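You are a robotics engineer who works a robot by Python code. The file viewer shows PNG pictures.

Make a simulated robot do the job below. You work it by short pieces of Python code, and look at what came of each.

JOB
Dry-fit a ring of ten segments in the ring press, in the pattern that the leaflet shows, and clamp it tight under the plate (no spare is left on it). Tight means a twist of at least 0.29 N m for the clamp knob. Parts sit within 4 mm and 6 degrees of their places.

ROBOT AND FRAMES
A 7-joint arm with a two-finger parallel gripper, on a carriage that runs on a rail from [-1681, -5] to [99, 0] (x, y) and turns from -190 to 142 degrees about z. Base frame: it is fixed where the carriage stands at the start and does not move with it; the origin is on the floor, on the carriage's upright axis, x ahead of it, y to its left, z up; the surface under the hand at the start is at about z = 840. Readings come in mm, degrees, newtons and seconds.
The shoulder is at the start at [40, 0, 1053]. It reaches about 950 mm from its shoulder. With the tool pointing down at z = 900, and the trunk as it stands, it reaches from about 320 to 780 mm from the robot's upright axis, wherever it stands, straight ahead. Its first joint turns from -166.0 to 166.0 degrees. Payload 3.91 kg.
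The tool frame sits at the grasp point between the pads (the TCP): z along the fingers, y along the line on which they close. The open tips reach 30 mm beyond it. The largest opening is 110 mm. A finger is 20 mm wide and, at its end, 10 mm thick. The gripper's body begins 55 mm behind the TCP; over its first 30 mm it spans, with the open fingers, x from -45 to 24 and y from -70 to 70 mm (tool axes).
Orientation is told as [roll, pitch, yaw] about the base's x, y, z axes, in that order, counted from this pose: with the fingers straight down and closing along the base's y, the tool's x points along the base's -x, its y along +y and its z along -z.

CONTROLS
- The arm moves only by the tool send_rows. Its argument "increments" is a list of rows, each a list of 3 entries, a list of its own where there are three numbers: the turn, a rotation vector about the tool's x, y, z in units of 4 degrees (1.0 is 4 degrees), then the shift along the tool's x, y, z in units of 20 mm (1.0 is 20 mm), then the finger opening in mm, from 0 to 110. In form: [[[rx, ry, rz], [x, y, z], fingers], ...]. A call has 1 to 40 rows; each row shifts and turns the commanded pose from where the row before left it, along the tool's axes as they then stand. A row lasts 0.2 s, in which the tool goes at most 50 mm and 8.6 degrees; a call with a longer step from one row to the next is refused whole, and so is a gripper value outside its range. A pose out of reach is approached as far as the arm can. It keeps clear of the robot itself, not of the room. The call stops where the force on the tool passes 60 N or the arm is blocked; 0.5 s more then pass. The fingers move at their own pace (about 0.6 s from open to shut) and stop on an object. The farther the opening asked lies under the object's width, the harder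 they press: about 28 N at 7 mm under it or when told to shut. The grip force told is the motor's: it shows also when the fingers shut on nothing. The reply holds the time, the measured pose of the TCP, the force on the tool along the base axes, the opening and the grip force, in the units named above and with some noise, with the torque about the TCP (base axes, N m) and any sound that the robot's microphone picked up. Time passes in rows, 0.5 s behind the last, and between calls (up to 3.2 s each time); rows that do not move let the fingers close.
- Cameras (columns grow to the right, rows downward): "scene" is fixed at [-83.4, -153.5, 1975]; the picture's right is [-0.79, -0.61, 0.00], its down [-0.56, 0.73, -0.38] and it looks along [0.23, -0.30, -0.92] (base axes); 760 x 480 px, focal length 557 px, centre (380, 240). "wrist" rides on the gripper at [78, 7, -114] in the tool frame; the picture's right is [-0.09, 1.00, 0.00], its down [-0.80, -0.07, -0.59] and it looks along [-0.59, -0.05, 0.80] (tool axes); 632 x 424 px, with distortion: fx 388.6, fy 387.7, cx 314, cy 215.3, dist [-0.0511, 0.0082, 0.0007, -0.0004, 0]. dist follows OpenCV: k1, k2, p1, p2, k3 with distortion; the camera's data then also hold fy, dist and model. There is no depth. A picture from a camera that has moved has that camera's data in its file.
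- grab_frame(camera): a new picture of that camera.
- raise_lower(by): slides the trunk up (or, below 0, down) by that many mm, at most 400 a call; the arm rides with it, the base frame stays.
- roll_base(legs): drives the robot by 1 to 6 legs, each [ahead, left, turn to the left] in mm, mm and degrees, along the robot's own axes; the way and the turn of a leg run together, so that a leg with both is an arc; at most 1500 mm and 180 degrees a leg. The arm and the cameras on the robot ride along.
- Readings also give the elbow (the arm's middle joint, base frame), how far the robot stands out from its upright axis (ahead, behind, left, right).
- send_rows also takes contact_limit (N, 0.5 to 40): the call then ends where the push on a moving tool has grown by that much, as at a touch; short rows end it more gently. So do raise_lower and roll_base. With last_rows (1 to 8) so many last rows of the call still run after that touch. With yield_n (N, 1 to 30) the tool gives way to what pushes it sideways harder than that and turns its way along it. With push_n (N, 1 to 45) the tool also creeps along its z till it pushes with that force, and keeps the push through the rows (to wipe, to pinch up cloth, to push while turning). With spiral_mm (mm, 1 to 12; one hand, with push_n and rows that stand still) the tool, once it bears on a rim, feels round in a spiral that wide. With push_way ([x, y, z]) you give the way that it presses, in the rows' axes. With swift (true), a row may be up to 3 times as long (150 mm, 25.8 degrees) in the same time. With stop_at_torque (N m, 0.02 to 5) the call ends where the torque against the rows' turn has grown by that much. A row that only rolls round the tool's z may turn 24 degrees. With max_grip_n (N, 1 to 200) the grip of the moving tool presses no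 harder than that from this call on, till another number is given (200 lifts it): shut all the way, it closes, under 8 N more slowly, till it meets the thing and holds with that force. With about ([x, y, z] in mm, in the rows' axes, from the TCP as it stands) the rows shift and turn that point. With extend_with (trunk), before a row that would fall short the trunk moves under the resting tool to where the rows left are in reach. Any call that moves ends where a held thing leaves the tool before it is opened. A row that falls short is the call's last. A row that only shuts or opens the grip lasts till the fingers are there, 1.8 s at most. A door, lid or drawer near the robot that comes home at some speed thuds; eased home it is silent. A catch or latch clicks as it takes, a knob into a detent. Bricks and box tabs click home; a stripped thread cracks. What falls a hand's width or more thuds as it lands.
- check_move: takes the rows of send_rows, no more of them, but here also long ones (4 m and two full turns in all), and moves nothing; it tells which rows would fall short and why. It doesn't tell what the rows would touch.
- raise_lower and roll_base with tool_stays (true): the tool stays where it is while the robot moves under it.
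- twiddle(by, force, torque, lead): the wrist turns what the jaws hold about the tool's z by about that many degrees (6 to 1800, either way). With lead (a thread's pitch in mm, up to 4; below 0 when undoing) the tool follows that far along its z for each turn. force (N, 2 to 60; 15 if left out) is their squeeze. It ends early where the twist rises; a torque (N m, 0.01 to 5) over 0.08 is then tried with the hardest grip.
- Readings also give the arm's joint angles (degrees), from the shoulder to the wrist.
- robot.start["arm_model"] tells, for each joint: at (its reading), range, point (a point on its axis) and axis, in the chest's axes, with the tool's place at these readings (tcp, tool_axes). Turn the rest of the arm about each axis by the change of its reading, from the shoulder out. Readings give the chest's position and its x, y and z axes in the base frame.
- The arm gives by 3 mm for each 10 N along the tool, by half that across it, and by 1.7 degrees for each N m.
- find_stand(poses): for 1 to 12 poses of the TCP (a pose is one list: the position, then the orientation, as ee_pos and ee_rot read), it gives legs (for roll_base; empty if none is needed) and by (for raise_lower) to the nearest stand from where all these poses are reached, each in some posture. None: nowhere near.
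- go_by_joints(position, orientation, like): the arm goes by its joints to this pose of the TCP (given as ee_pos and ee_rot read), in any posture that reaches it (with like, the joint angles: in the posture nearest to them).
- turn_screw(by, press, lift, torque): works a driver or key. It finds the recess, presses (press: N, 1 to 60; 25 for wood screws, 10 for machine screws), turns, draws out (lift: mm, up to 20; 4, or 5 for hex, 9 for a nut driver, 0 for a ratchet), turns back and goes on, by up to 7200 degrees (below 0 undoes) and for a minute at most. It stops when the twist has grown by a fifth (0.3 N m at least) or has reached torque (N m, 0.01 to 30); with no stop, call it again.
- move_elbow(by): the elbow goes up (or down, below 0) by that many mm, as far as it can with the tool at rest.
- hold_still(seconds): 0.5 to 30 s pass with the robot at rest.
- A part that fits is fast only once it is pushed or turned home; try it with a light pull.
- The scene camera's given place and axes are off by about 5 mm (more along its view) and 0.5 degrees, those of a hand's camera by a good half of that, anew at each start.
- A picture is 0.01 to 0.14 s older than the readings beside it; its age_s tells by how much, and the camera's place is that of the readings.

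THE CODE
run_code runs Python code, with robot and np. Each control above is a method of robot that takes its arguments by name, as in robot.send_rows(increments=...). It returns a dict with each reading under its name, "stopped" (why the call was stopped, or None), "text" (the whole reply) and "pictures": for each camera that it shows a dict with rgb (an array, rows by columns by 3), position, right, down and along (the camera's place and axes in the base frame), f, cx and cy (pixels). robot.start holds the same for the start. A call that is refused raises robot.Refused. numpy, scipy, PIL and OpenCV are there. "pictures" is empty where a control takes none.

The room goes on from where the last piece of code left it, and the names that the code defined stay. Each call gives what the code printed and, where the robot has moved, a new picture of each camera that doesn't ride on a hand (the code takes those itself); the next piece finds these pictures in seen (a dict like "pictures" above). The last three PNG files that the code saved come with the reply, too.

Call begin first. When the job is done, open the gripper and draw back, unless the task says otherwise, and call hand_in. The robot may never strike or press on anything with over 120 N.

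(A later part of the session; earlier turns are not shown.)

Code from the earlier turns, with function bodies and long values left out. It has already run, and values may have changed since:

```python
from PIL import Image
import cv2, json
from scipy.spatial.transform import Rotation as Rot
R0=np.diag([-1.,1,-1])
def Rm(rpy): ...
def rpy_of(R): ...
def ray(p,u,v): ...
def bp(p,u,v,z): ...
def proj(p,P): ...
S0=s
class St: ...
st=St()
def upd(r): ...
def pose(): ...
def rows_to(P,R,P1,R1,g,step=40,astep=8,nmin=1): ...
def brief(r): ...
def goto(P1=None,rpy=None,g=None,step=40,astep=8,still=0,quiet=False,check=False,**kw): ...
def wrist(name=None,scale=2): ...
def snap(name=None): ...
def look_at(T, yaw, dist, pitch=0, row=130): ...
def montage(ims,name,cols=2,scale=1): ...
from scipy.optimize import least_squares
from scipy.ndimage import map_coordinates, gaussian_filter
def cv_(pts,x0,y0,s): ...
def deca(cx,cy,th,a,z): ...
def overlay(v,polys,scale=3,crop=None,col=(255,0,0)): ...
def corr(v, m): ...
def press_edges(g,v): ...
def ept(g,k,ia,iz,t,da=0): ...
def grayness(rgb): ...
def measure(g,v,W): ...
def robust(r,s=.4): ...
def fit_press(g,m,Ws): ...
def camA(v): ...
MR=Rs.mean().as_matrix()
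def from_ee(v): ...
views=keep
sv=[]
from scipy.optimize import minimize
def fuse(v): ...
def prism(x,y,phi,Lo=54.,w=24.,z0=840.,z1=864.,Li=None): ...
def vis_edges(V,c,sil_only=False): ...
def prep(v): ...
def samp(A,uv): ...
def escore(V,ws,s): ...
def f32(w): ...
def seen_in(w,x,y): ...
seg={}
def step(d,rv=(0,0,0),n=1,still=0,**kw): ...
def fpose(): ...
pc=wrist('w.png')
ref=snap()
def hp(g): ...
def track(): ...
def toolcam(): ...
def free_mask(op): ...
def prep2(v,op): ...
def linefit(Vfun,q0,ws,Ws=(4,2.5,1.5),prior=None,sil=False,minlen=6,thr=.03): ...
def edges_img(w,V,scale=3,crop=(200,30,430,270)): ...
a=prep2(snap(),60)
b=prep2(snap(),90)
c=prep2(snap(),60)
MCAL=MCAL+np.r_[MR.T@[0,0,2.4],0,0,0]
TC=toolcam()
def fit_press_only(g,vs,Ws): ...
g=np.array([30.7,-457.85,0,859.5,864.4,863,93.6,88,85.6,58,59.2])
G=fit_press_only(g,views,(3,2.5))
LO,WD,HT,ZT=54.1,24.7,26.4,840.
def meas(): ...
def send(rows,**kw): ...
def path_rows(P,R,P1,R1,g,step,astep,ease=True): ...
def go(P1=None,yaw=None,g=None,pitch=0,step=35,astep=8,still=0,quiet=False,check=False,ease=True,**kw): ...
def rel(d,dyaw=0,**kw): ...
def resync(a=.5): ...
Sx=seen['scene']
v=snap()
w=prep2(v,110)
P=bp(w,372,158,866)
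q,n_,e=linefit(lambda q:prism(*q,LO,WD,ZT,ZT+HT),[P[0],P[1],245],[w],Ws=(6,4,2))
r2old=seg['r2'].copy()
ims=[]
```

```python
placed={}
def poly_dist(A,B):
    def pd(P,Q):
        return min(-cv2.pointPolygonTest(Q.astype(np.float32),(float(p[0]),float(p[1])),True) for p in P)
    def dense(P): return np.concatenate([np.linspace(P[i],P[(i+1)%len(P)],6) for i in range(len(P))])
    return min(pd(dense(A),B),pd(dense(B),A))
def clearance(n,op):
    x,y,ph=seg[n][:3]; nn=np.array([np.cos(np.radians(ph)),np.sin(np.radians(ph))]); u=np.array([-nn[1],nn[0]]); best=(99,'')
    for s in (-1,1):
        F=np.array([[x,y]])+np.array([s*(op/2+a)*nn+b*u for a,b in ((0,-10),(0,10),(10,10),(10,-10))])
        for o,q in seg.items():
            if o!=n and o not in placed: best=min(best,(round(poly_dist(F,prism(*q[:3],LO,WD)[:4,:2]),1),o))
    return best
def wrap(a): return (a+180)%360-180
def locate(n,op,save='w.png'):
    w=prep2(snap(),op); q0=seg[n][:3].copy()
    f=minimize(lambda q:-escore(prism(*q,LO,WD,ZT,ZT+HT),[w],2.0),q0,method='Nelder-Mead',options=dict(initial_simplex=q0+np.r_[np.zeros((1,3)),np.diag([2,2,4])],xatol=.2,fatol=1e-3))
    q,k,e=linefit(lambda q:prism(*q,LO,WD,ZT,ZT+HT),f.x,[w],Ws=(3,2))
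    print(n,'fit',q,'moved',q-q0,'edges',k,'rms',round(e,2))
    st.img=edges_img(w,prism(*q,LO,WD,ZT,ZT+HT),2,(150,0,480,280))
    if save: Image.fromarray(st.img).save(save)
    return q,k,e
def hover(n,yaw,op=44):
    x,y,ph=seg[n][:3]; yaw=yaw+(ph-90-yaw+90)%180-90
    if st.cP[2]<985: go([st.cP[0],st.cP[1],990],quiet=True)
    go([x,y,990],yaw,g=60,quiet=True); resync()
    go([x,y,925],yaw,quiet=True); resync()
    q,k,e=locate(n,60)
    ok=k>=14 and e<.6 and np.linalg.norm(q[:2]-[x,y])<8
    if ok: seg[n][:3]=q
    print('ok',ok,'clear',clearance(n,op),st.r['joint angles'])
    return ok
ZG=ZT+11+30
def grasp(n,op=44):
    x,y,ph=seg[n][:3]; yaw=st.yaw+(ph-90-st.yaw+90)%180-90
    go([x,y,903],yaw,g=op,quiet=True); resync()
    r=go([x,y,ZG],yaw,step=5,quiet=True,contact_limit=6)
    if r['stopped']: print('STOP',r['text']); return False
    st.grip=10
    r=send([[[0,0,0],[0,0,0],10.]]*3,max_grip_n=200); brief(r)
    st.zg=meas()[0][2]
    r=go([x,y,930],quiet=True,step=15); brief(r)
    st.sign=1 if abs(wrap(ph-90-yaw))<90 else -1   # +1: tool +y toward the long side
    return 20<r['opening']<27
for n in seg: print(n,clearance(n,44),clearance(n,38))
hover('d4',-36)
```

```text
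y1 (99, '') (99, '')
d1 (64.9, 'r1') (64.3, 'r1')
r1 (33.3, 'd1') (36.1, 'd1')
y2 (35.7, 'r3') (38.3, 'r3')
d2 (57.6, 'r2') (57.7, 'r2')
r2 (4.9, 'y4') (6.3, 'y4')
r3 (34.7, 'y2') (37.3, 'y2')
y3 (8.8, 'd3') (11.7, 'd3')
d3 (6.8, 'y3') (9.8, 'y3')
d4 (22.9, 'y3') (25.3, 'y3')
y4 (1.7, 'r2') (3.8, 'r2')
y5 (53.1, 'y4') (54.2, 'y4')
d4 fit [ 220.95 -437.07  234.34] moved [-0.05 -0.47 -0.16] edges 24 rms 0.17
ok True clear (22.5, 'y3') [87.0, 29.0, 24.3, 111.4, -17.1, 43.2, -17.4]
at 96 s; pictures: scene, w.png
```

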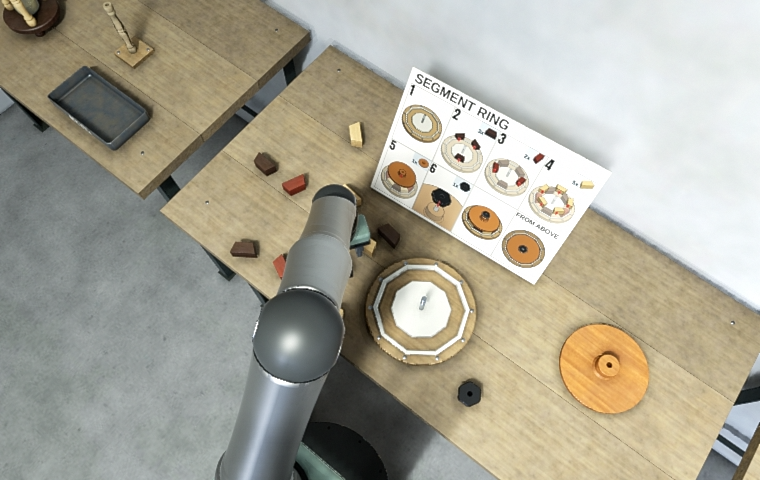

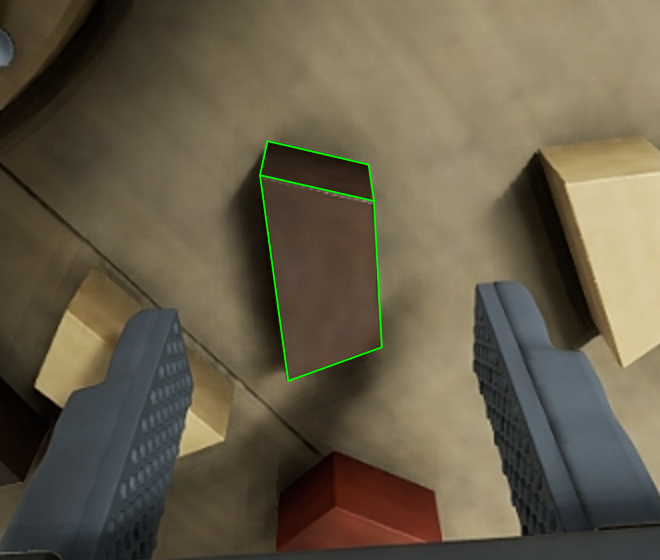

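```python
HC=dict(TC); 
for k_ in ('position','right','down','along'): HC[k_]=R0@TC[k_]
def inhand(v,op=24.):
    w=prep2(v,op)
    for k_ in ('position','right','down','along'): w[k_]=HC[k_]
    zb=ZT-st.zg; q0=np.array([0,0,90.*st.sign,zb])
    Vf=lambda q:prism(q[0],q[1],q[2],LO,WD,q[3],q[3]+HT)
    q,k,e=linefit(Vf,q0,[w],Ws=(5,3,2),prior=lambda q:[(q[3]-zb)/.7*.4])
    print('in hand',q,k,round(e,2)); st.img2=edges_img(w,Vf(q),3,(200,30,430,290))
    return q
print(grasp('d4'))
v=snap(); H=inhand(v); Image.fromarray(st.img2).save('w.png')
```

```text
t 100.3 pos [222.1, -437.4, 881.0] rot [-0.1, -0.3, -36.1] F [0.0, 0.7, 0.4] T [-0.01, -0.05, 0.03] op 23.9 gf 28.0 stop None
t 102.1 pos [220.4, -437.8, 930.3] rot [-0.1, -0.3, -36.1] F [0.5, -0.6, 0.3] T [0.0, 0.0, -0.02] op 23.9 gf 28.6 stop None
True
in hand [ -0.46  -0.06 -90.53 -41.53] 18 0.26
at 103 s; pictures: scene, w.png
```

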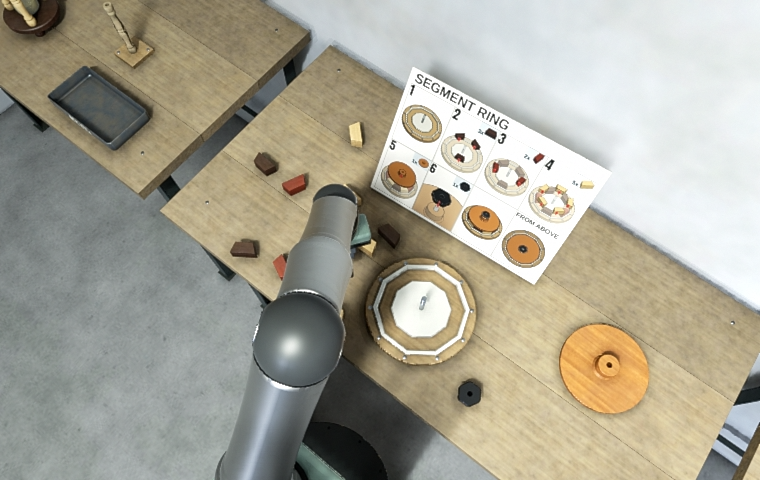

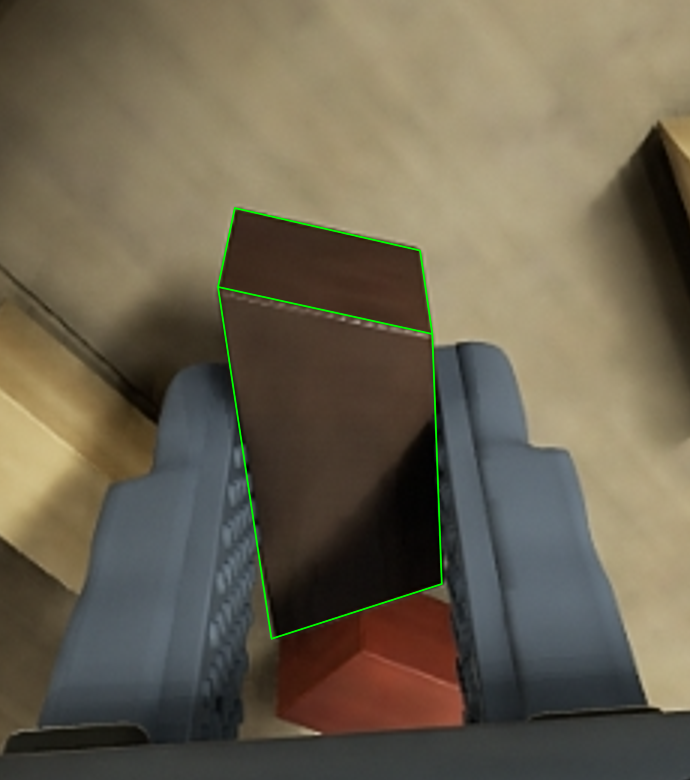

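```python
CX,CY,ZF=30.75,-457.9,860.3; RM=72.4
def slot(k,r=RM):
    a=90-36*k; return np.array([CX+r*np.cos(np.radians(a)),CY+r*np.sin(np.radians(a))]),a
def hull_mask(F,w,V,pad=3):
    M=np.zeros(F.shape,np.uint8); uv=proj(w,V)
    if np.abs(uv).max()>3000: return F
    cv2.fillConvexPoly(M,cv2.convexHull(uv.round().astype(np.int32)),1)
    return F*(1-cv2.dilate(M,np.ones((2*pad+1,2*pad+1),np.uint8)))
def hand_to_world(w):
    # pose of the hand frame that belongs to camera w
    A=camA(w)@camA(HC).T; return w['position']-A@HC['position'],A
def press_rel(v,H=None,op=24.):
    w=fuse(v); F=free_mask(op)
    if H is not None: F=hull_mask(F,HC,prism(H[0],H[1],H[2],LO,WD,H[3],H[3]+HT))
    for n,k in placed.items():
        p,a=slot(k); F=hull_mask(F,w,prism(*p,a,LO,WD,ZF,ZF+HT),5)
    F=hull_mask(F,w,np.array([[CX+a,CY+b,z] for a in (-5,5) for b in (-5,5) for z in (864,936)]))
    Gi=gaussian_filter(grayness(v['rgb']),.6); d=np.zeros(4)
    def gg(d):
        g=G.copy(); g[:2]=[CX+d[0],CY+d[1]]; g[2]=d[2]; g[3:6]+=d[3]; return g
    for W in (6,4,3):
        g=gg(d); M=[]
        for (k,ia,iz,sg) in press_edges(g,w):
            for t0 in (-.7,-.23,.23,.7):
                t=t0+np.linspace(-.18,.18,7); uv=proj(w,ept(g,k,ia,iz,t))
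                if uv.min()<W+1 or uv[:,0].max()>630-W or uv[:,1].max()>400: continue
                dd=uv[-1]-uv[0]; dd/=np.linalg.norm(dd); n=np.array([-dd[1],dd[0]])
                if n@(proj(w,ept(g,k,ia,iz,np.array([t0]),1))[0]-uv[3])<0:n=-n
                s=np.arange(-W,W+.01,.1); pts=uv[:,None,:]+s[None,:,None]*n
                if samp(F,pts.reshape(-1,2)).min()<.5: continue
                pr=map_coordinates(Gi,[pts[...,1],pts[...,0]],order=3).mean(0); gr=-sg*np.gradient(pr,s); j=gr.argmax()
                if 0<j<len(s)-1 and gr[j]>2.5: M.append((k,ia,iz,t0,uv.mean(0)+s[j]*n,n))
        def res(d):
            g=gg(d); uv=proj(w,np.concatenate([ept(g,k,ia,iz,np.array([t])) for k,ia,iz,t,_,_ in M])) if M else np.zeros((0,2))
            o=((uv-np.array([a[4] for a in M]).reshape(-1,2))*np.array([a[5] for a in M]).reshape(-1,2)).sum(1)
            return np.r_[robust(o,.6),d[:2]/1.0,d[2]/.2,d[3]/.6]
        f=least_squares(res,d); d=f.x
    g=gg(d)
    im=overlay(w,[ept(g,k,ia,iz,np.array([t-.18,t+.18])) for k,ia,iz,t,_,_ in M],2,(0,0,632,300),(255,0,255))
    return d,len(M),float(np.sqrt(np.mean(f.fun**2))),w,im
def seg_err(k,H,r=RM,verbose=True):
    v=snap(); d,nm,e,w,im=press_rel(v,H); Ph,A=hand_to_world(w)
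    c=Ph+A@np.array([H[0],H[1],H[3]]); nn=A@np.array([np.cos(np.radians(H[2])),np.sin(np.radians(H[2])),0]); ph=np.degrees(np.arctan2(nn[1],nn[0]))
    a=90-36*k+d[2]; u=np.array([np.cos(np.radians(a)),np.sin(np.radians(a))]); T=np.array([CX+d[0],CY+d[1]])+r*u
    err=T-c[:2]; da=wrap(a-ph); hz=c[2]-(ZF+d[3])
    if verbose: print(' press d',d,nm,round(e,2),'| need rad %.2f tan %.2f ang %.2f height %.1f'%(err@u,err@[-u[1],u[0]],da,hz))
    st.img3=im; st.v=v
    return err,da,hz
def slot_pose(k,H,yaw_near,r=RM):
    p,a=slot(k,r); yaw=a-H[2]; yaw=yaw_near+wrap(yaw-yaw_near)
    Rz=Rot.from_euler('z',yaw,degrees=True).as_matrix()[:2,:2]
    return p-Rz@H[:2],yaw
def carry(k,H,yaw_near,r=RM,h=11):
    p,yaw=slot_pose(k,H,yaw_near,r); assert -250<yaw<70,yaw
    go([st.cP[0],st.cP[1],1000],quiet=True)
    go([*p,1000],yaw,quiet=True); resync()
    go([*p,ZF+h-H[3]+22],yaw,quiet=True,step=20); resync()
    r=go([*p,ZF+h-H[3]],yaw,quiet=True,step=5,contact_limit=4)
    if r['stopped']: print('STOP',r['text'])
    return r
carry(6,H,-36)
err,da,hz=seg_err(6,H); Image.fromarray(st.img3).save('w.png'); print(inhand(st.v))
```

```text
press d [ 0.6   0.02 -0.01 -0.07] 22 0.47 | need rad -0.16 tan 0.58 ang 0.06 height 12.0
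in hand [ -0.53  -0.49 -91.72 -40.91] 17 0.61
[ -0.53  -0.49 -91.72 -40.91]
at 112 s; pictures: scene, w.png
```

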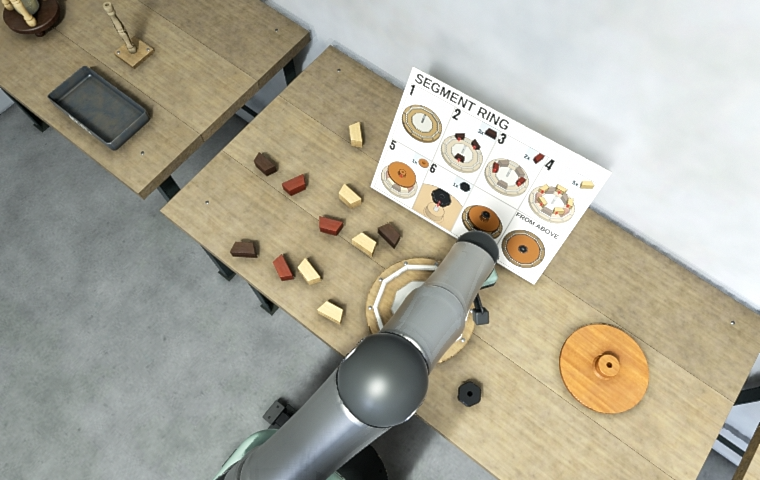

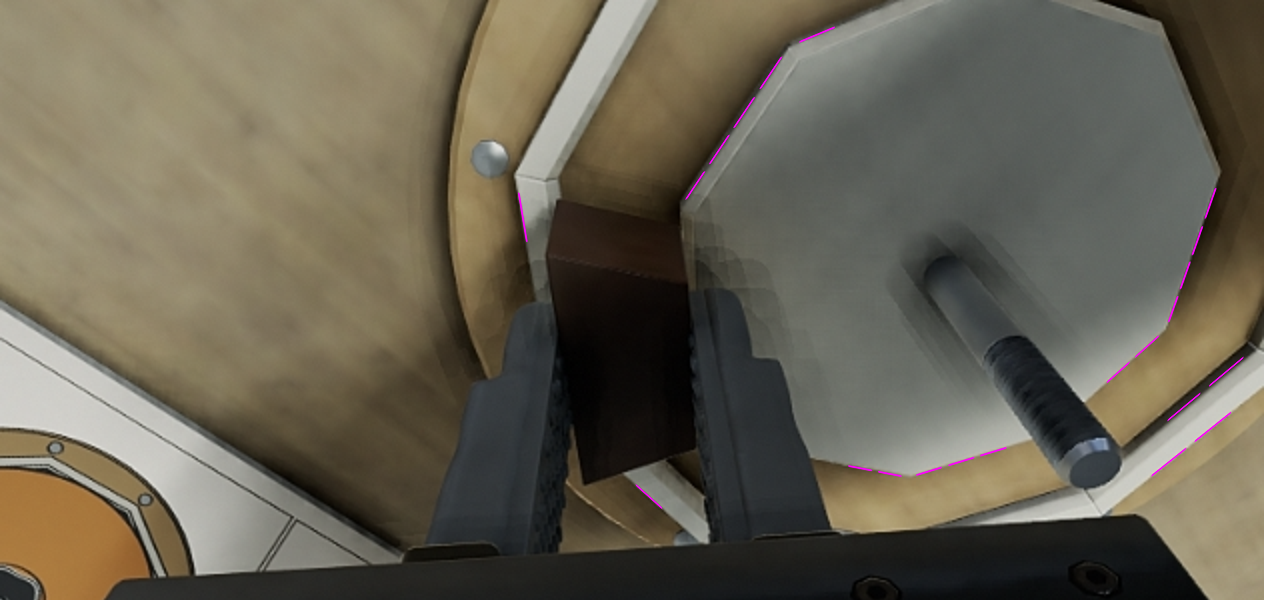

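```python
def press_edges(g,v):
    cx,cy,th,z0,z1,z2,afo,afit,afib,aht,ahb=g; E=[]; c=np.array(v['position'])
    for k in range(10):
        an=np.radians(th+90-36*k); dcam=(c-[cx,cy,0])@np.array([np.cos(an),np.sin(an),0])
        E.append((k,6,4,1) if dcam<afo else (k,6,3,1))
        if dcam>afit+100: E.append((k,7,4,-1))
        elif dcam<afit+30: E.append((k,8,3,-1))
        if dcam<aht-110: E.append((k,9,5,1))
        elif dcam>aht-30: E.append((k,10,3,1))
    return E
def align(k,H,r=RM,tol=.45,n=3):
    for i in range(n):
        err,da,hz=seg_err(k,H,r)
        if (np.linalg.norm(err)<tol and abs(da)<.6) or i==n-1: break
        assert np.linalg.norm(err)<5
        rel([*(err*.8),0],da*.8 if abs(da)>.3 else 0)
    return err,da,hz
def lower(hz,lim=4):
    r=rel([0,0,-(hz+2.5)],step=1.2,ease=False,contact_limit=lim); brief(r); return r
err,da,hz=align(6,H)
r=lower(hz)
err,da,hz=seg_err(6,H); Image.fromarray(st.img3).save('w.png'); brief(st.r)
```

```text
press d [ 0.33  0.04 -0.03  0.06] 26 0.48 | need rad -0.02 tan 0.32 ang 0.03 height 11.9
t 114.7 pos [-11.5, -515.6, 899.5] rot [0.2, 0.2, -35.5] F [0.2, 0.1, 0.9] T [-0.07, -0.05, 0.02] op 23.9 gf 28.3 stop None
 press d [-0.21  0.32 -0.01 -0.53] 21 0.58 | need rad 0.12 tan 0.64 ang 0.05 height -2.3
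t 115.2 pos [-11.5, -515.6, 899.5] rot [0.2, 0.2, -35.5] F [0.1, -0.4, 0.6] T [-0.04, -0.05, -0.01] op 23.9 gf 27.7 stop None
at 115 s; pictures: scene, w.png
```

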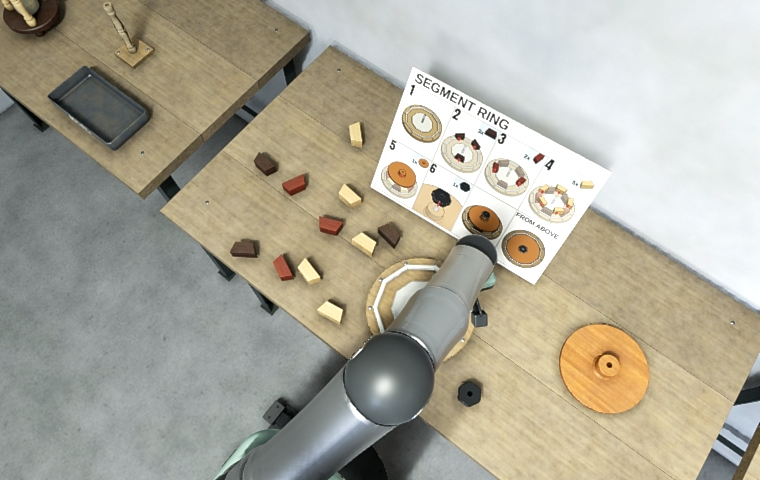

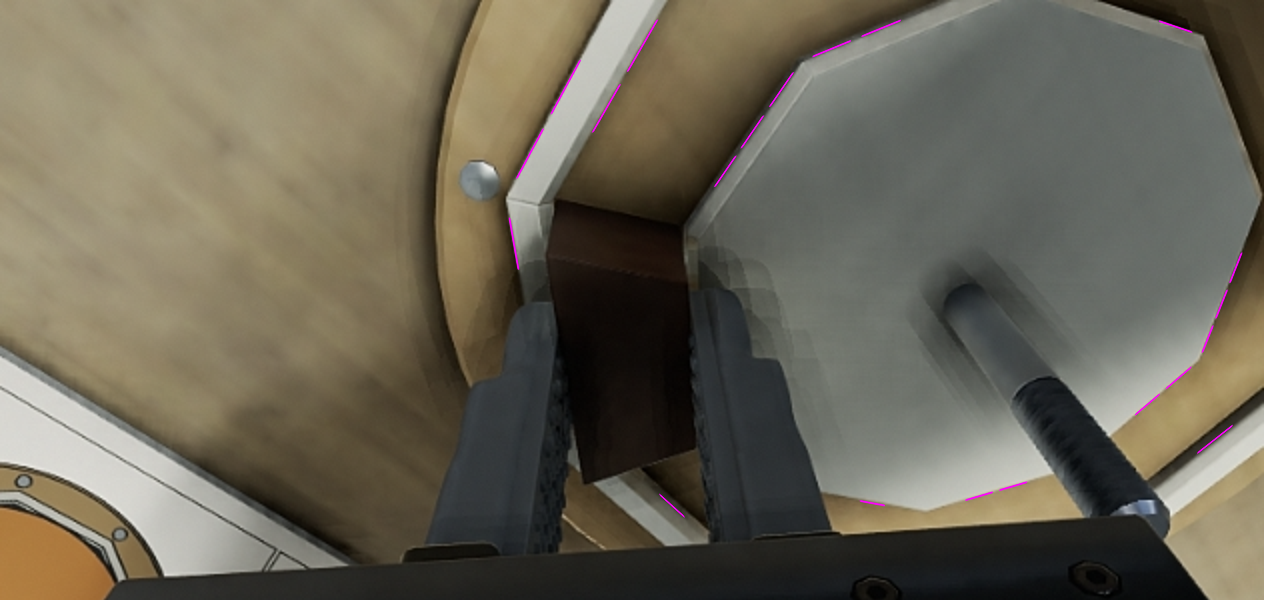

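```python
r=rel([0,0,-4],step=.5,ease=False,contact_limit=4); brief(r); print(meas()[0],meas()[0][2]+H[3])
err,da,hz=seg_err(6,H); brief(st.r)
Image.fromarray(st.v['rgb'][50:280,220:420]).resize((1000,1150),Image.BICUBIC).save('w.png')
```

```text
t 117.0 pos [-11.5, -515.7, 899.5] rot [0.2, 0.2, -35.5] F [-0.3, 0.1, 1.5] T [-0.06, 0.0, -0.03] op 23.9 gf 27.9 stop stopped in row 6: the force on the tool changed by as much as was asked; the commanded pose now lies on the row's line, as far along as the tool got
[ -12.05 -516.15  899.06] 857.522618517347
 press d [-0.28  0.22 -0.02 -0.49] 21 0.48 | need rad 0.16 tan 0.57 ang 0.04 height -2.3
t 117.5 pos [-11.5, -515.7, 899.5] rot [0.2, 0.2, -35.5] F [0.5, -0.1, 1.8] T [-0.05, 0.02, 0.01] op 23.9 gf 28.1 stop None
at 117 s; pictures: scene, w.png
```

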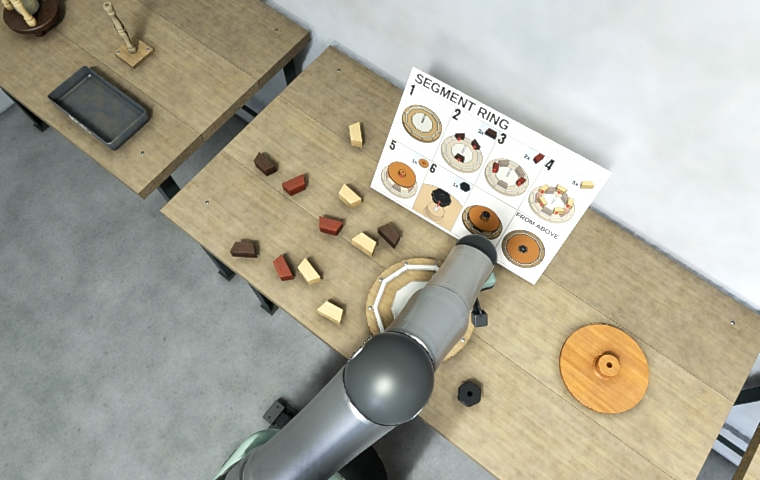

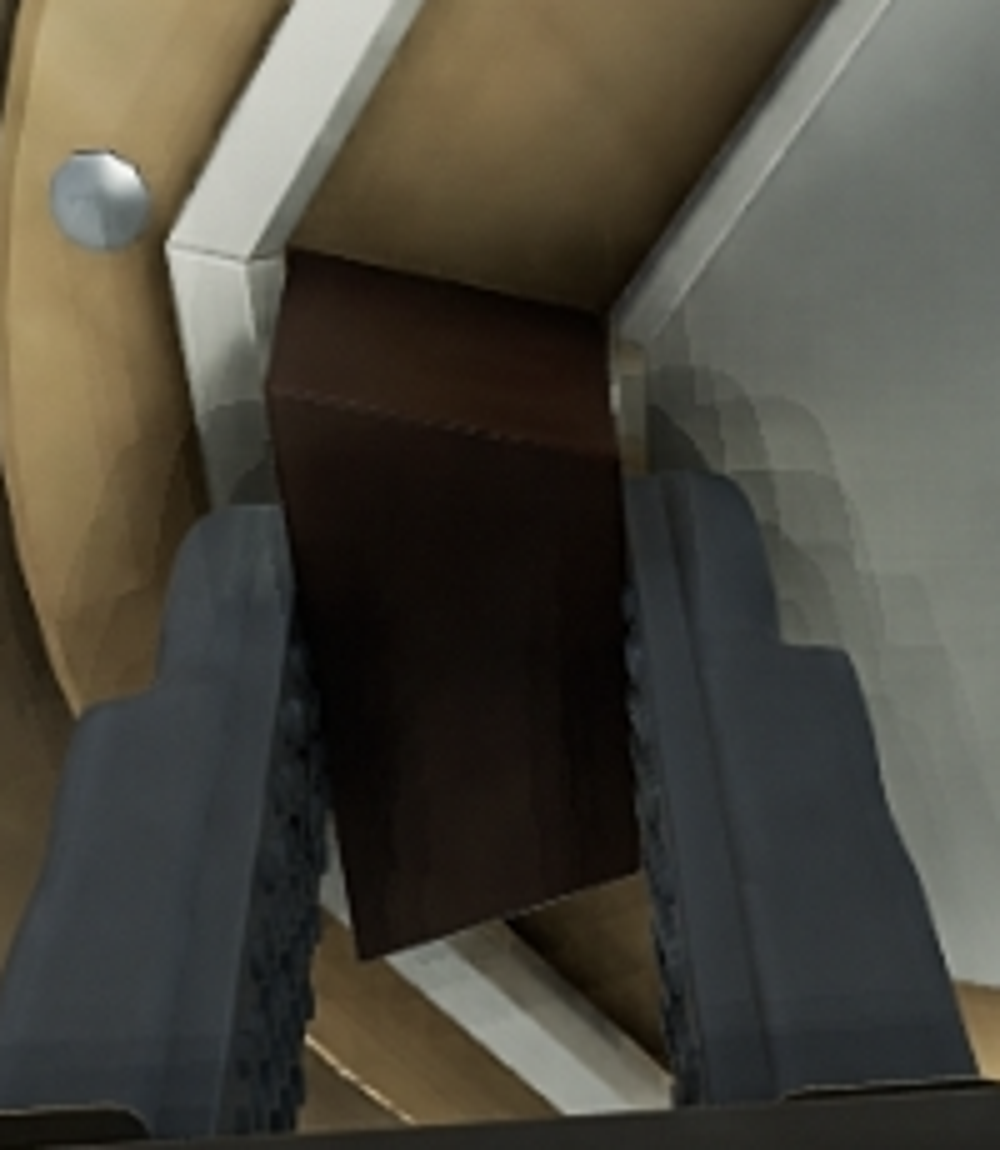

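```python
ZFL=858.
def release(n,k):
    st.grip=38; r=send([[[0,0,0],[0,0,0],38.]]*2)
    r=rel([0,0,30],step=10); placed[n]=k; resync()
    rel([0,0,15],g=60); 
    w=prep2(snap(),60); p,a=slot(k)
    q,nm,e=linefit(lambda q:prism(*q,LO,WD,ZFL,ZFL+HT),[*p,a],[w],Ws=(4,2))
    u=np.array([np.cos(np.radians(a)),np.sin(np.radians(a))]); d=q[:2]-p
    print('seated',n,k,'rad %.2f tan %.2f ang %.2f'%(d@u,d@[-u[1],u[0]],q[2]-a),nm,round(e,2))
    st.img4=edges_img(w,prism(*q,LO,WD,ZFL,ZFL+HT),2,(150,0,480,280))
    go([st.cP[0],st.cP[1],1000],quiet=True)
release('d4',6)
ok=hover('d3',-10,40)
montage([st.img4,st.img],'w.png',2)
```

```text
seated d4 6 rad -1.13 tan -0.29 ang 0.51 24 0.24
d3 fit [ 182.93 -551.2    80.88] moved [-1.53  2.43  0.45] edges 23 rms 0.38
ok True clear (6.6, 'y3') [93.3, 41.5, 26.4, 90.1, -21.6, 53.2, -50.1]
at 127 s; pictures: scene, w.png
```

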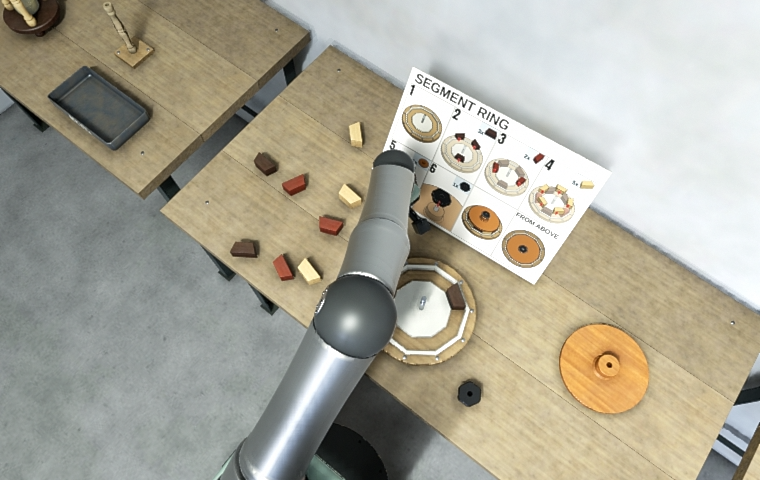

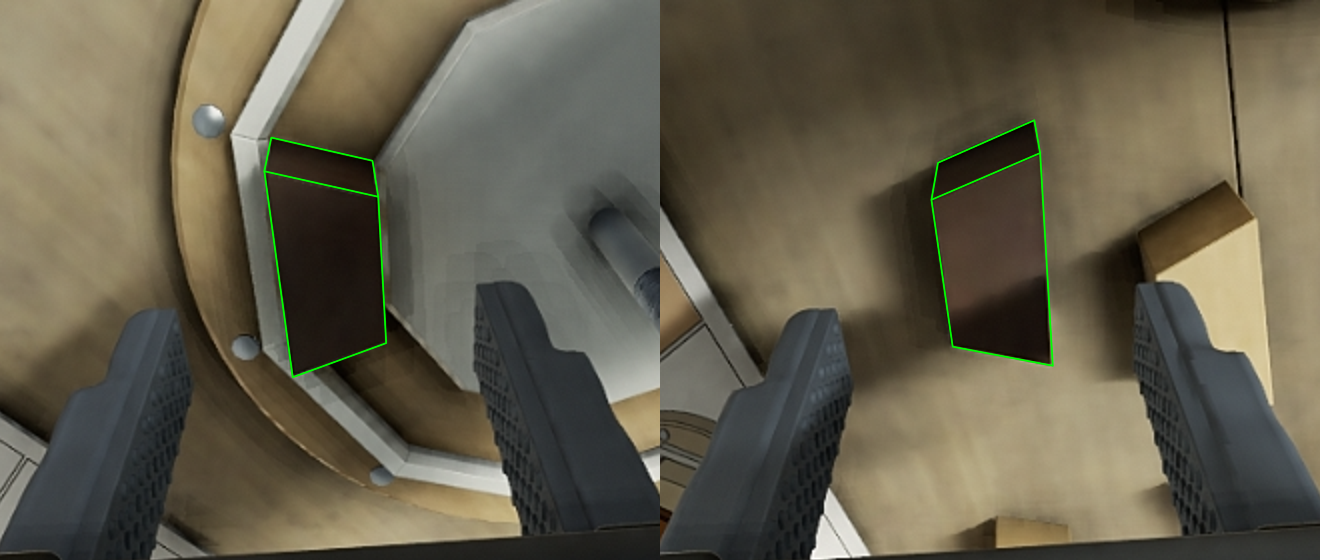

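```python
def put(n,k,yaw_near):
    H=inhand(snap()); assert abs(H[0])<3 and abs(H[1])<1.2 and abs(abs(H[2])-90)<2.5,H
    H[1]=(H[1]-.1)/2; H[2]=(H[2]+90*st.sign-.3)/2; st.H=H
    r=carry(k,H,yaw_near,h=9)
    if r['stopped']: return False
    err,da,hz=align(k,H)
    r=lower(hz+3.5)
    err,da,hz=seg_err(k,H)
    if hz>-1.0: print('not down',hz); Image.fromarray(st.img3).save('w.png'); return False
    release(n,k); return True
assert grasp('d3',40)
if put('d3',4,-144):
    ok=hover('d2',36,44); montage([st.img4,st.img],'w.png',2)
```

```text
t 131.4 pos [182.7, -549.6, 881.5] rot [0.4, 0.0, -9.2] F [0.0, 0.7, 0.4] T [0.0, -0.02, -0.01] op 23.8 gf 27.9 stop None
t 133.3 pos [182.6, -551.0, 930.2] rot [0.4, 0.0, -9.2] F [-0.2, 0.8, -0.7] T [0.0, 0.0, -0.02] op 23.8 gf 28.1 stop None
in hand [  0.77   0.09  89.84 -41.83] 19 0.2
 press d [ 0.67  0.36  0.01 -0.53] 32 0.52 | need rad 0.53 tan -0.45 ang -0.11 height 10.1
 press d [ 0.68  0.36  0.01 -0.52] 32 0.52 | need rad 0.54 tan -0.45 ang -0.11 height 10.1
 press d [-0.03  0.1   0.01  0.01] 31 0.49 | need rad -0.50 tan 0.53 ang -0.10 height 9.9
t 149.4 pos [73.9, -515.8, 899.3] rot [-0.1, -0.1, -143.7] F [0.8, 1.1, 0.3] T [-0.04, -0.05, 0.01] op 23.8 gf 27.9 stop stopped in row 14: the force on the tool changed by as much as was asked; the commanded pose now lies on the row's line, as far along as the tool got
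 press d [ 0.48  0.23  0.02 -0.46] 28 0.54 | need rad -0.23 tan 0.44 ang -0.12 height -2.5
seated d3 4 rad 1.93 tan 0.15 ang 0.53 24 0.58
d2 fit [ 408.37 -331.67  124.06] moved [-3.44  0.34 -1.98] edges 23 rms 0.55
ok True clear (56.0, 'r2') [70.8, 35.3, 37.8, 106.1, -28.1, 48.2, -54.6]
at 163 s; pictures: scene, w.png
```

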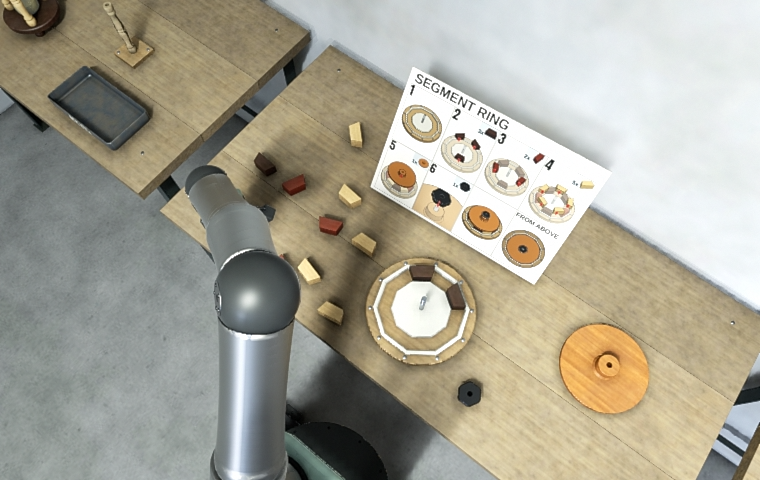

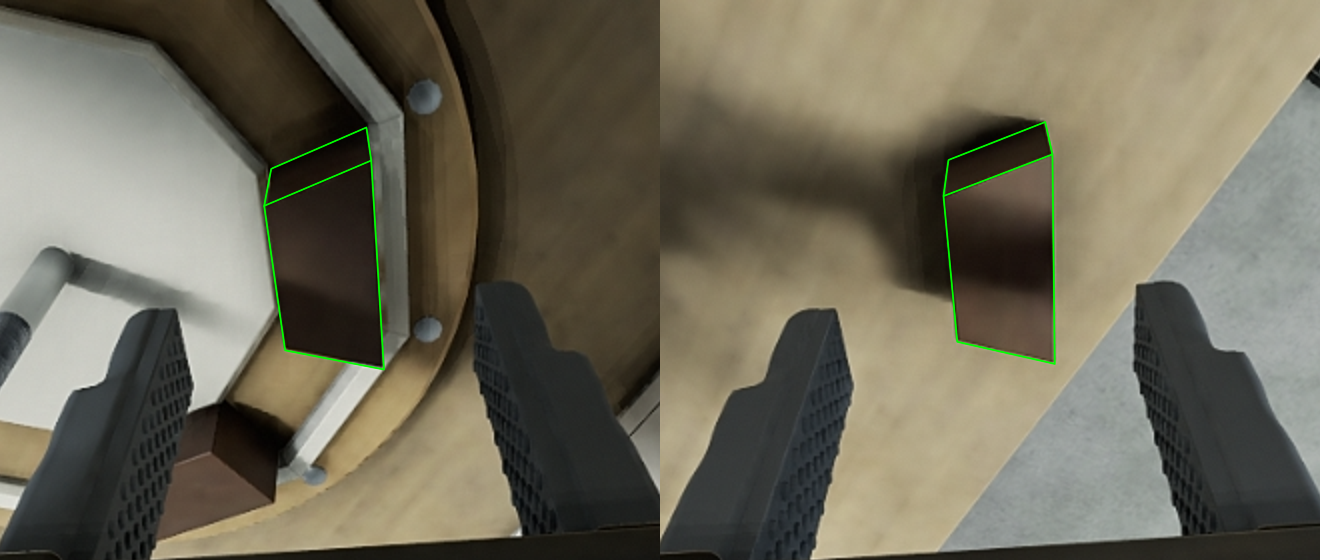

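```python
def release(n,k):
    st.grip=38; r=send([[[0,0,0],[0,0,0],38.]]*2)
    r=rel([0,0,30],step=10); placed[n]=k; resync()
    rel([0,0,15],g=60); 
    v=snap(); w=prep2(v,60); p,a=slot(k); dp=press_rel(v,None,60)[0]; p=p+dp[:2]
    q,nm,e=linefit(lambda q:prism(*q,LO,WD,ZFL+dp[3],ZFL+dp[3]+HT),[*p,a],[w],Ws=(4,2))
    u=np.array([np.cos(np.radians(a)),np.sin(np.radians(a))]); d=q[:2]-p
    print('seated',n,k,'rad %.2f tan %.2f ang %.2f'%(d@u,d@[-u[1],u[0]],q[2]-a),nm,round(e,2))
    st.img4=edges_img(w,prism(*q,LO,WD,ZFL+dp[3],ZFL+dp[3]+HT),2,(150,0,480,280))
    go([st.cP[0],st.cP[1],1000],quiet=True)
assert grasp('d2',44)
if put('d2',0,0):
    ok=hover('r3',-157,44); montage([st.img4,st.img],'w.png',2)
```

```text
t 167.8 pos [408.8, -332.4, 882.9] rot [-0.1, -0.2, 33.9] F [-0.8, -0.5, -0.7] T [-0.01, 0.01, -0.02] op 23.9 gf 27.6 stop None
t 169.7 pos [409.1, -332.8, 929.6] rot [-0.1, -0.2, 33.9] F [-0.4, 1.1, 0.5] T [-0.03, 0.02, 0.0] op 23.9 gf 28.3 stop None
in hand [  0.4    0.26  89.87 -41.74] 19 0.43
 press d [-0.41  0.5   0.05 -0.21] 26 0.55 | need rad 0.19 tan 0.87 ang 0.06 height 9.4
 press d [-0.41  0.53  0.05 -0.24] 26 0.54 | need rad 0.21 tan 0.88 ang 0.07 height 9.5
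 press d [-0.25  0.61 -0.01 -0.08] 25 0.59 | need rad 0.05 tan -0.54 ang 0.04 height 9.5
t 184.2 pos [29.6, -385.3, 899.3] rot [0.1, 0.1, 0.2] F [0.3, -0.2, 0.3] T [-0.01, 0.0, -0.01] op 23.9 gf 28.2 stop stopped in row 13: the force on the tool changed by as much as was asked; the commanded pose now lies on the row's line, as far along as the tool got
 press d [-0.59  1.36  0.03 -0.29] 22 0.6 | need rad 0.30 tan -0.42 ang 0.01 height -2.3
seated d2 0 rad -0.23 tan 0.53 ang -0.71 23 0.41
r3 fit [ 300.77 -487.11  292.6 ] moved [ 1.48  0.33 -0.01] edges 24 rms 0.35
ok True clear (35.2, 'y2') [64.2, 36.0, 3.1, 94.7, -2.4, 49.1, 97.2]
at 197 s; pictures: scene, w.png
```

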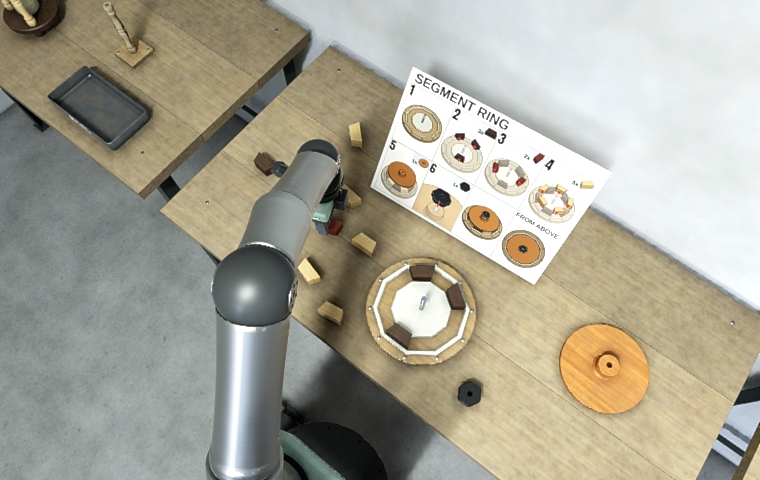

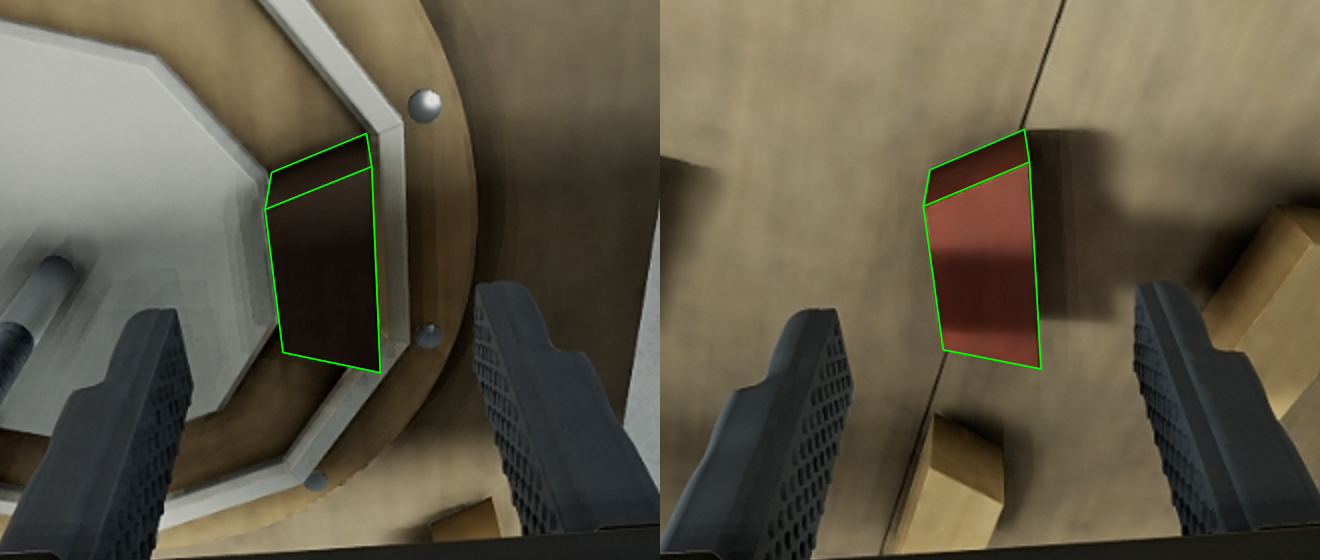

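```python
assert grasp('r3',44)
if put('r3',2,-72):
    ok=hover('r2',-25,36); montage([st.img4,st.img],'w.png',2)
```

```text
t 201.3 pos [300.9, -488.1, 881.5] rot [-0.3, -0.1, -157.6] F [0.0, -0.3, 0.1] T [-0.02, 0.02, 0.01] op 23.8 gf 28.3 stop None
t 203.0 pos [301.0, -487.5, 931.7] rot [-0.3, -0.1, -157.6] F [0.1, -0.6, 0.1] T [-0.02, -0.02, 0.01] op 23.8 gf 27.6 stop None
in hand [  0.08   0.59  90.8  -41.22] 19 0.29
 press d [ 0.34  0.22  0.02 -0.54] 18 0.52 | need rad 0.46 tan -0.23 ang -0.22 height 9.6
 press d [ 0.28  0.4   0.02 -0.13] 18 0.51 | need rad -0.43 tan -0.50 ang -0.18 height 9.7
 press d [-0.17 -0.18  0.03 -0.66] 18 0.59 | need rad 0.60 tan -0.07 ang -0.15 height 9.3
t 217.8 pos [100.7, -435.1, 898.9] rot [-0.3, 0.0, -72.0] F [0.9, -0.1, 0.9] T [0.01, 0.02, -0.01] op 23.8 gf 27.4 stop stopped in row 13: the force on the tool changed by as much as was asked; the commanded pose now lies on the row's line, as far along as the tool got
 press d [ 0.67  0.54  0.01 -0.38] 17 0.48 | need rad 0.39 tan 0.46 ang -0.26 height -2.2
seated r3 2 rad -0.28 tan -1.15 ang -0.47 22 0.37
r2 fit [ 315.36 -348.45  245.63] moved [-0.03  0.09  0.17] edges 23 rms 0.17
ok True clear (6.8, 'y4') [74.7, 26.1, 27.7, 116.9, -18.4, 41.0, -10.6]
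at 229 s; pictures: scene, w.png
```

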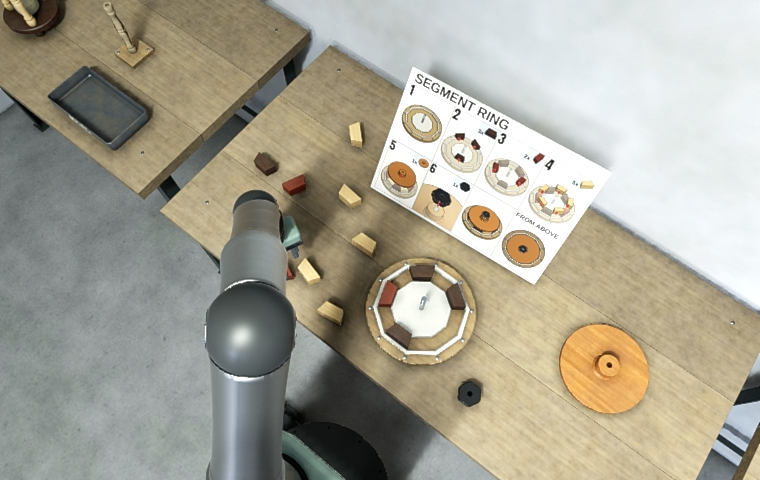

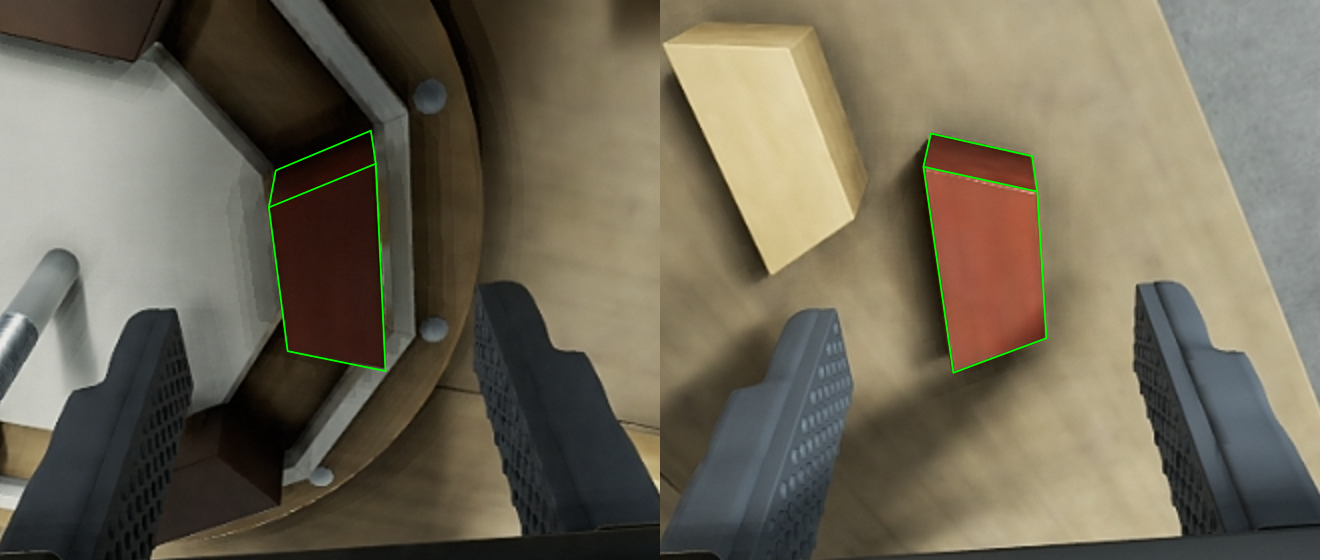

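```python
assert grasp('r2',36)
if put('r2',8,-108):
    ov=[]
    for yaw in (-150,-30):
        P,rpy=look_at([CX,CY,875],yaw,320,12,135)
        go(P,yaw,g=110,pitch=12,quiet=True); ov.append(snap())
def survey(ov):
    ws=[]
    for v in ov:
        dp=press_rel(v,None,110)[0]; w=prep2(v,110); w['position']=w['position']-[dp[0],dp[1],dp[3]]; ws.append(w); print(dp)
    out={}
    for n,k in sorted(placed.items(),key=lambda a:a[1]):
        p,a=slot(k); q,nm,e=linefit(lambda q:prism(q[0],q[1],q[2],LO,WD,ZFL,q[3]),[*p,a,ZFL+HT],ws,Ws=(3,2),prior=lambda q:[(q[3]-ZFL-HT)/3])
        u=np.array([np.cos(np.radians(a)),np.sin(np.radians(a))]); d=q[:2]-p; out[k]=q
        print(n,k,'rad %.2f tan %.2f ang %.2f top %.1f'%(d@u,d@[-u[1],u[0]],q[2]-a,q[3]),nm,round(e,2))
    montage([overlay(w,[prism(*q[:3],LO,WD,ZFL,q[3])[:4] for q in out.values()],3,(160,0,470,280),(0,255,0)) for w in ws],'m.png',2)
    return out
cur=survey(ov)
```

```text
t 232.8 pos [315.5, -348.7, 879.2] rot [-0.1, 0.0, -24.4] F [-0.4, -0.1, -0.2] T [0.01, -0.03, -0.02] op 23.8 gf 27.6 stop None
t 234.6 pos [314.2, -349.2, 930.2] rot [-0.1, 0.0, -24.4] F [-0.2, 0.0, -0.7] T [-0.01, 0.0, 0.03] op 23.8 gf 28.1 stop None
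in hand [  0.29   0.09 -89.69 -39.65] 18 0.19
 press d [-0.09  0.35 -0.02 -0.22] 14 0.37 | need rad 0.30 tan -0.67 ang -0.38 height 9.3
 press d [ 0.2   0.1  -0.02 -0.02] 14 0.35 | need rad 0.29 tan -0.65 ang 0.17 height 9.3
 press d [ 0.12  0.12 -0.01 -0.08] 14 0.34 | need rad 0.35 tan -0.67 ang 0.07 height 9.4
t 248.9 pos [-37.9, -434.2, 898.5] rot [-0.2, 0.1, -108.0] F [0.2, -0.5, 0.5] T [-0.02, 0.02, -0.03] op 23.8 gf 28.1 stop stopped in row 13: the force on the tool changed by as much as was asked; the commanded pose now lies on the row's line, as far along as the tool got
 press d [-0.34  0.74 -0.   -0.39] 13 0.5 | need rad 0.09 tan 0.72 ang 0.08 height -1.9
seated r2 8 rad -0.10 tan -0.42 ang 0.17 24 0.41
[-0.13 -0.13  0.01  0.43]
[-0.83  0.44  0.01 -0.02]
d2 0 rad -0.05 tan 0.52 ang -0.19 top 885.3 25 0.39
r3 2 rad -0.56 tan -1.20 ang -0.25 top 884.2 31 0.34
d3 4 rad 0.63 tan -1.08 ang 0.09 top 884.5 27 0.48
d4 6 rad -0.50 tan 0.04 ang 0.01 top 885.3 35 0.41
r2 8 rad 0.59 tan -0.36 ang 0.10 top 883.7 31 0.57
at 263 s; pictures: scene, m.png
```

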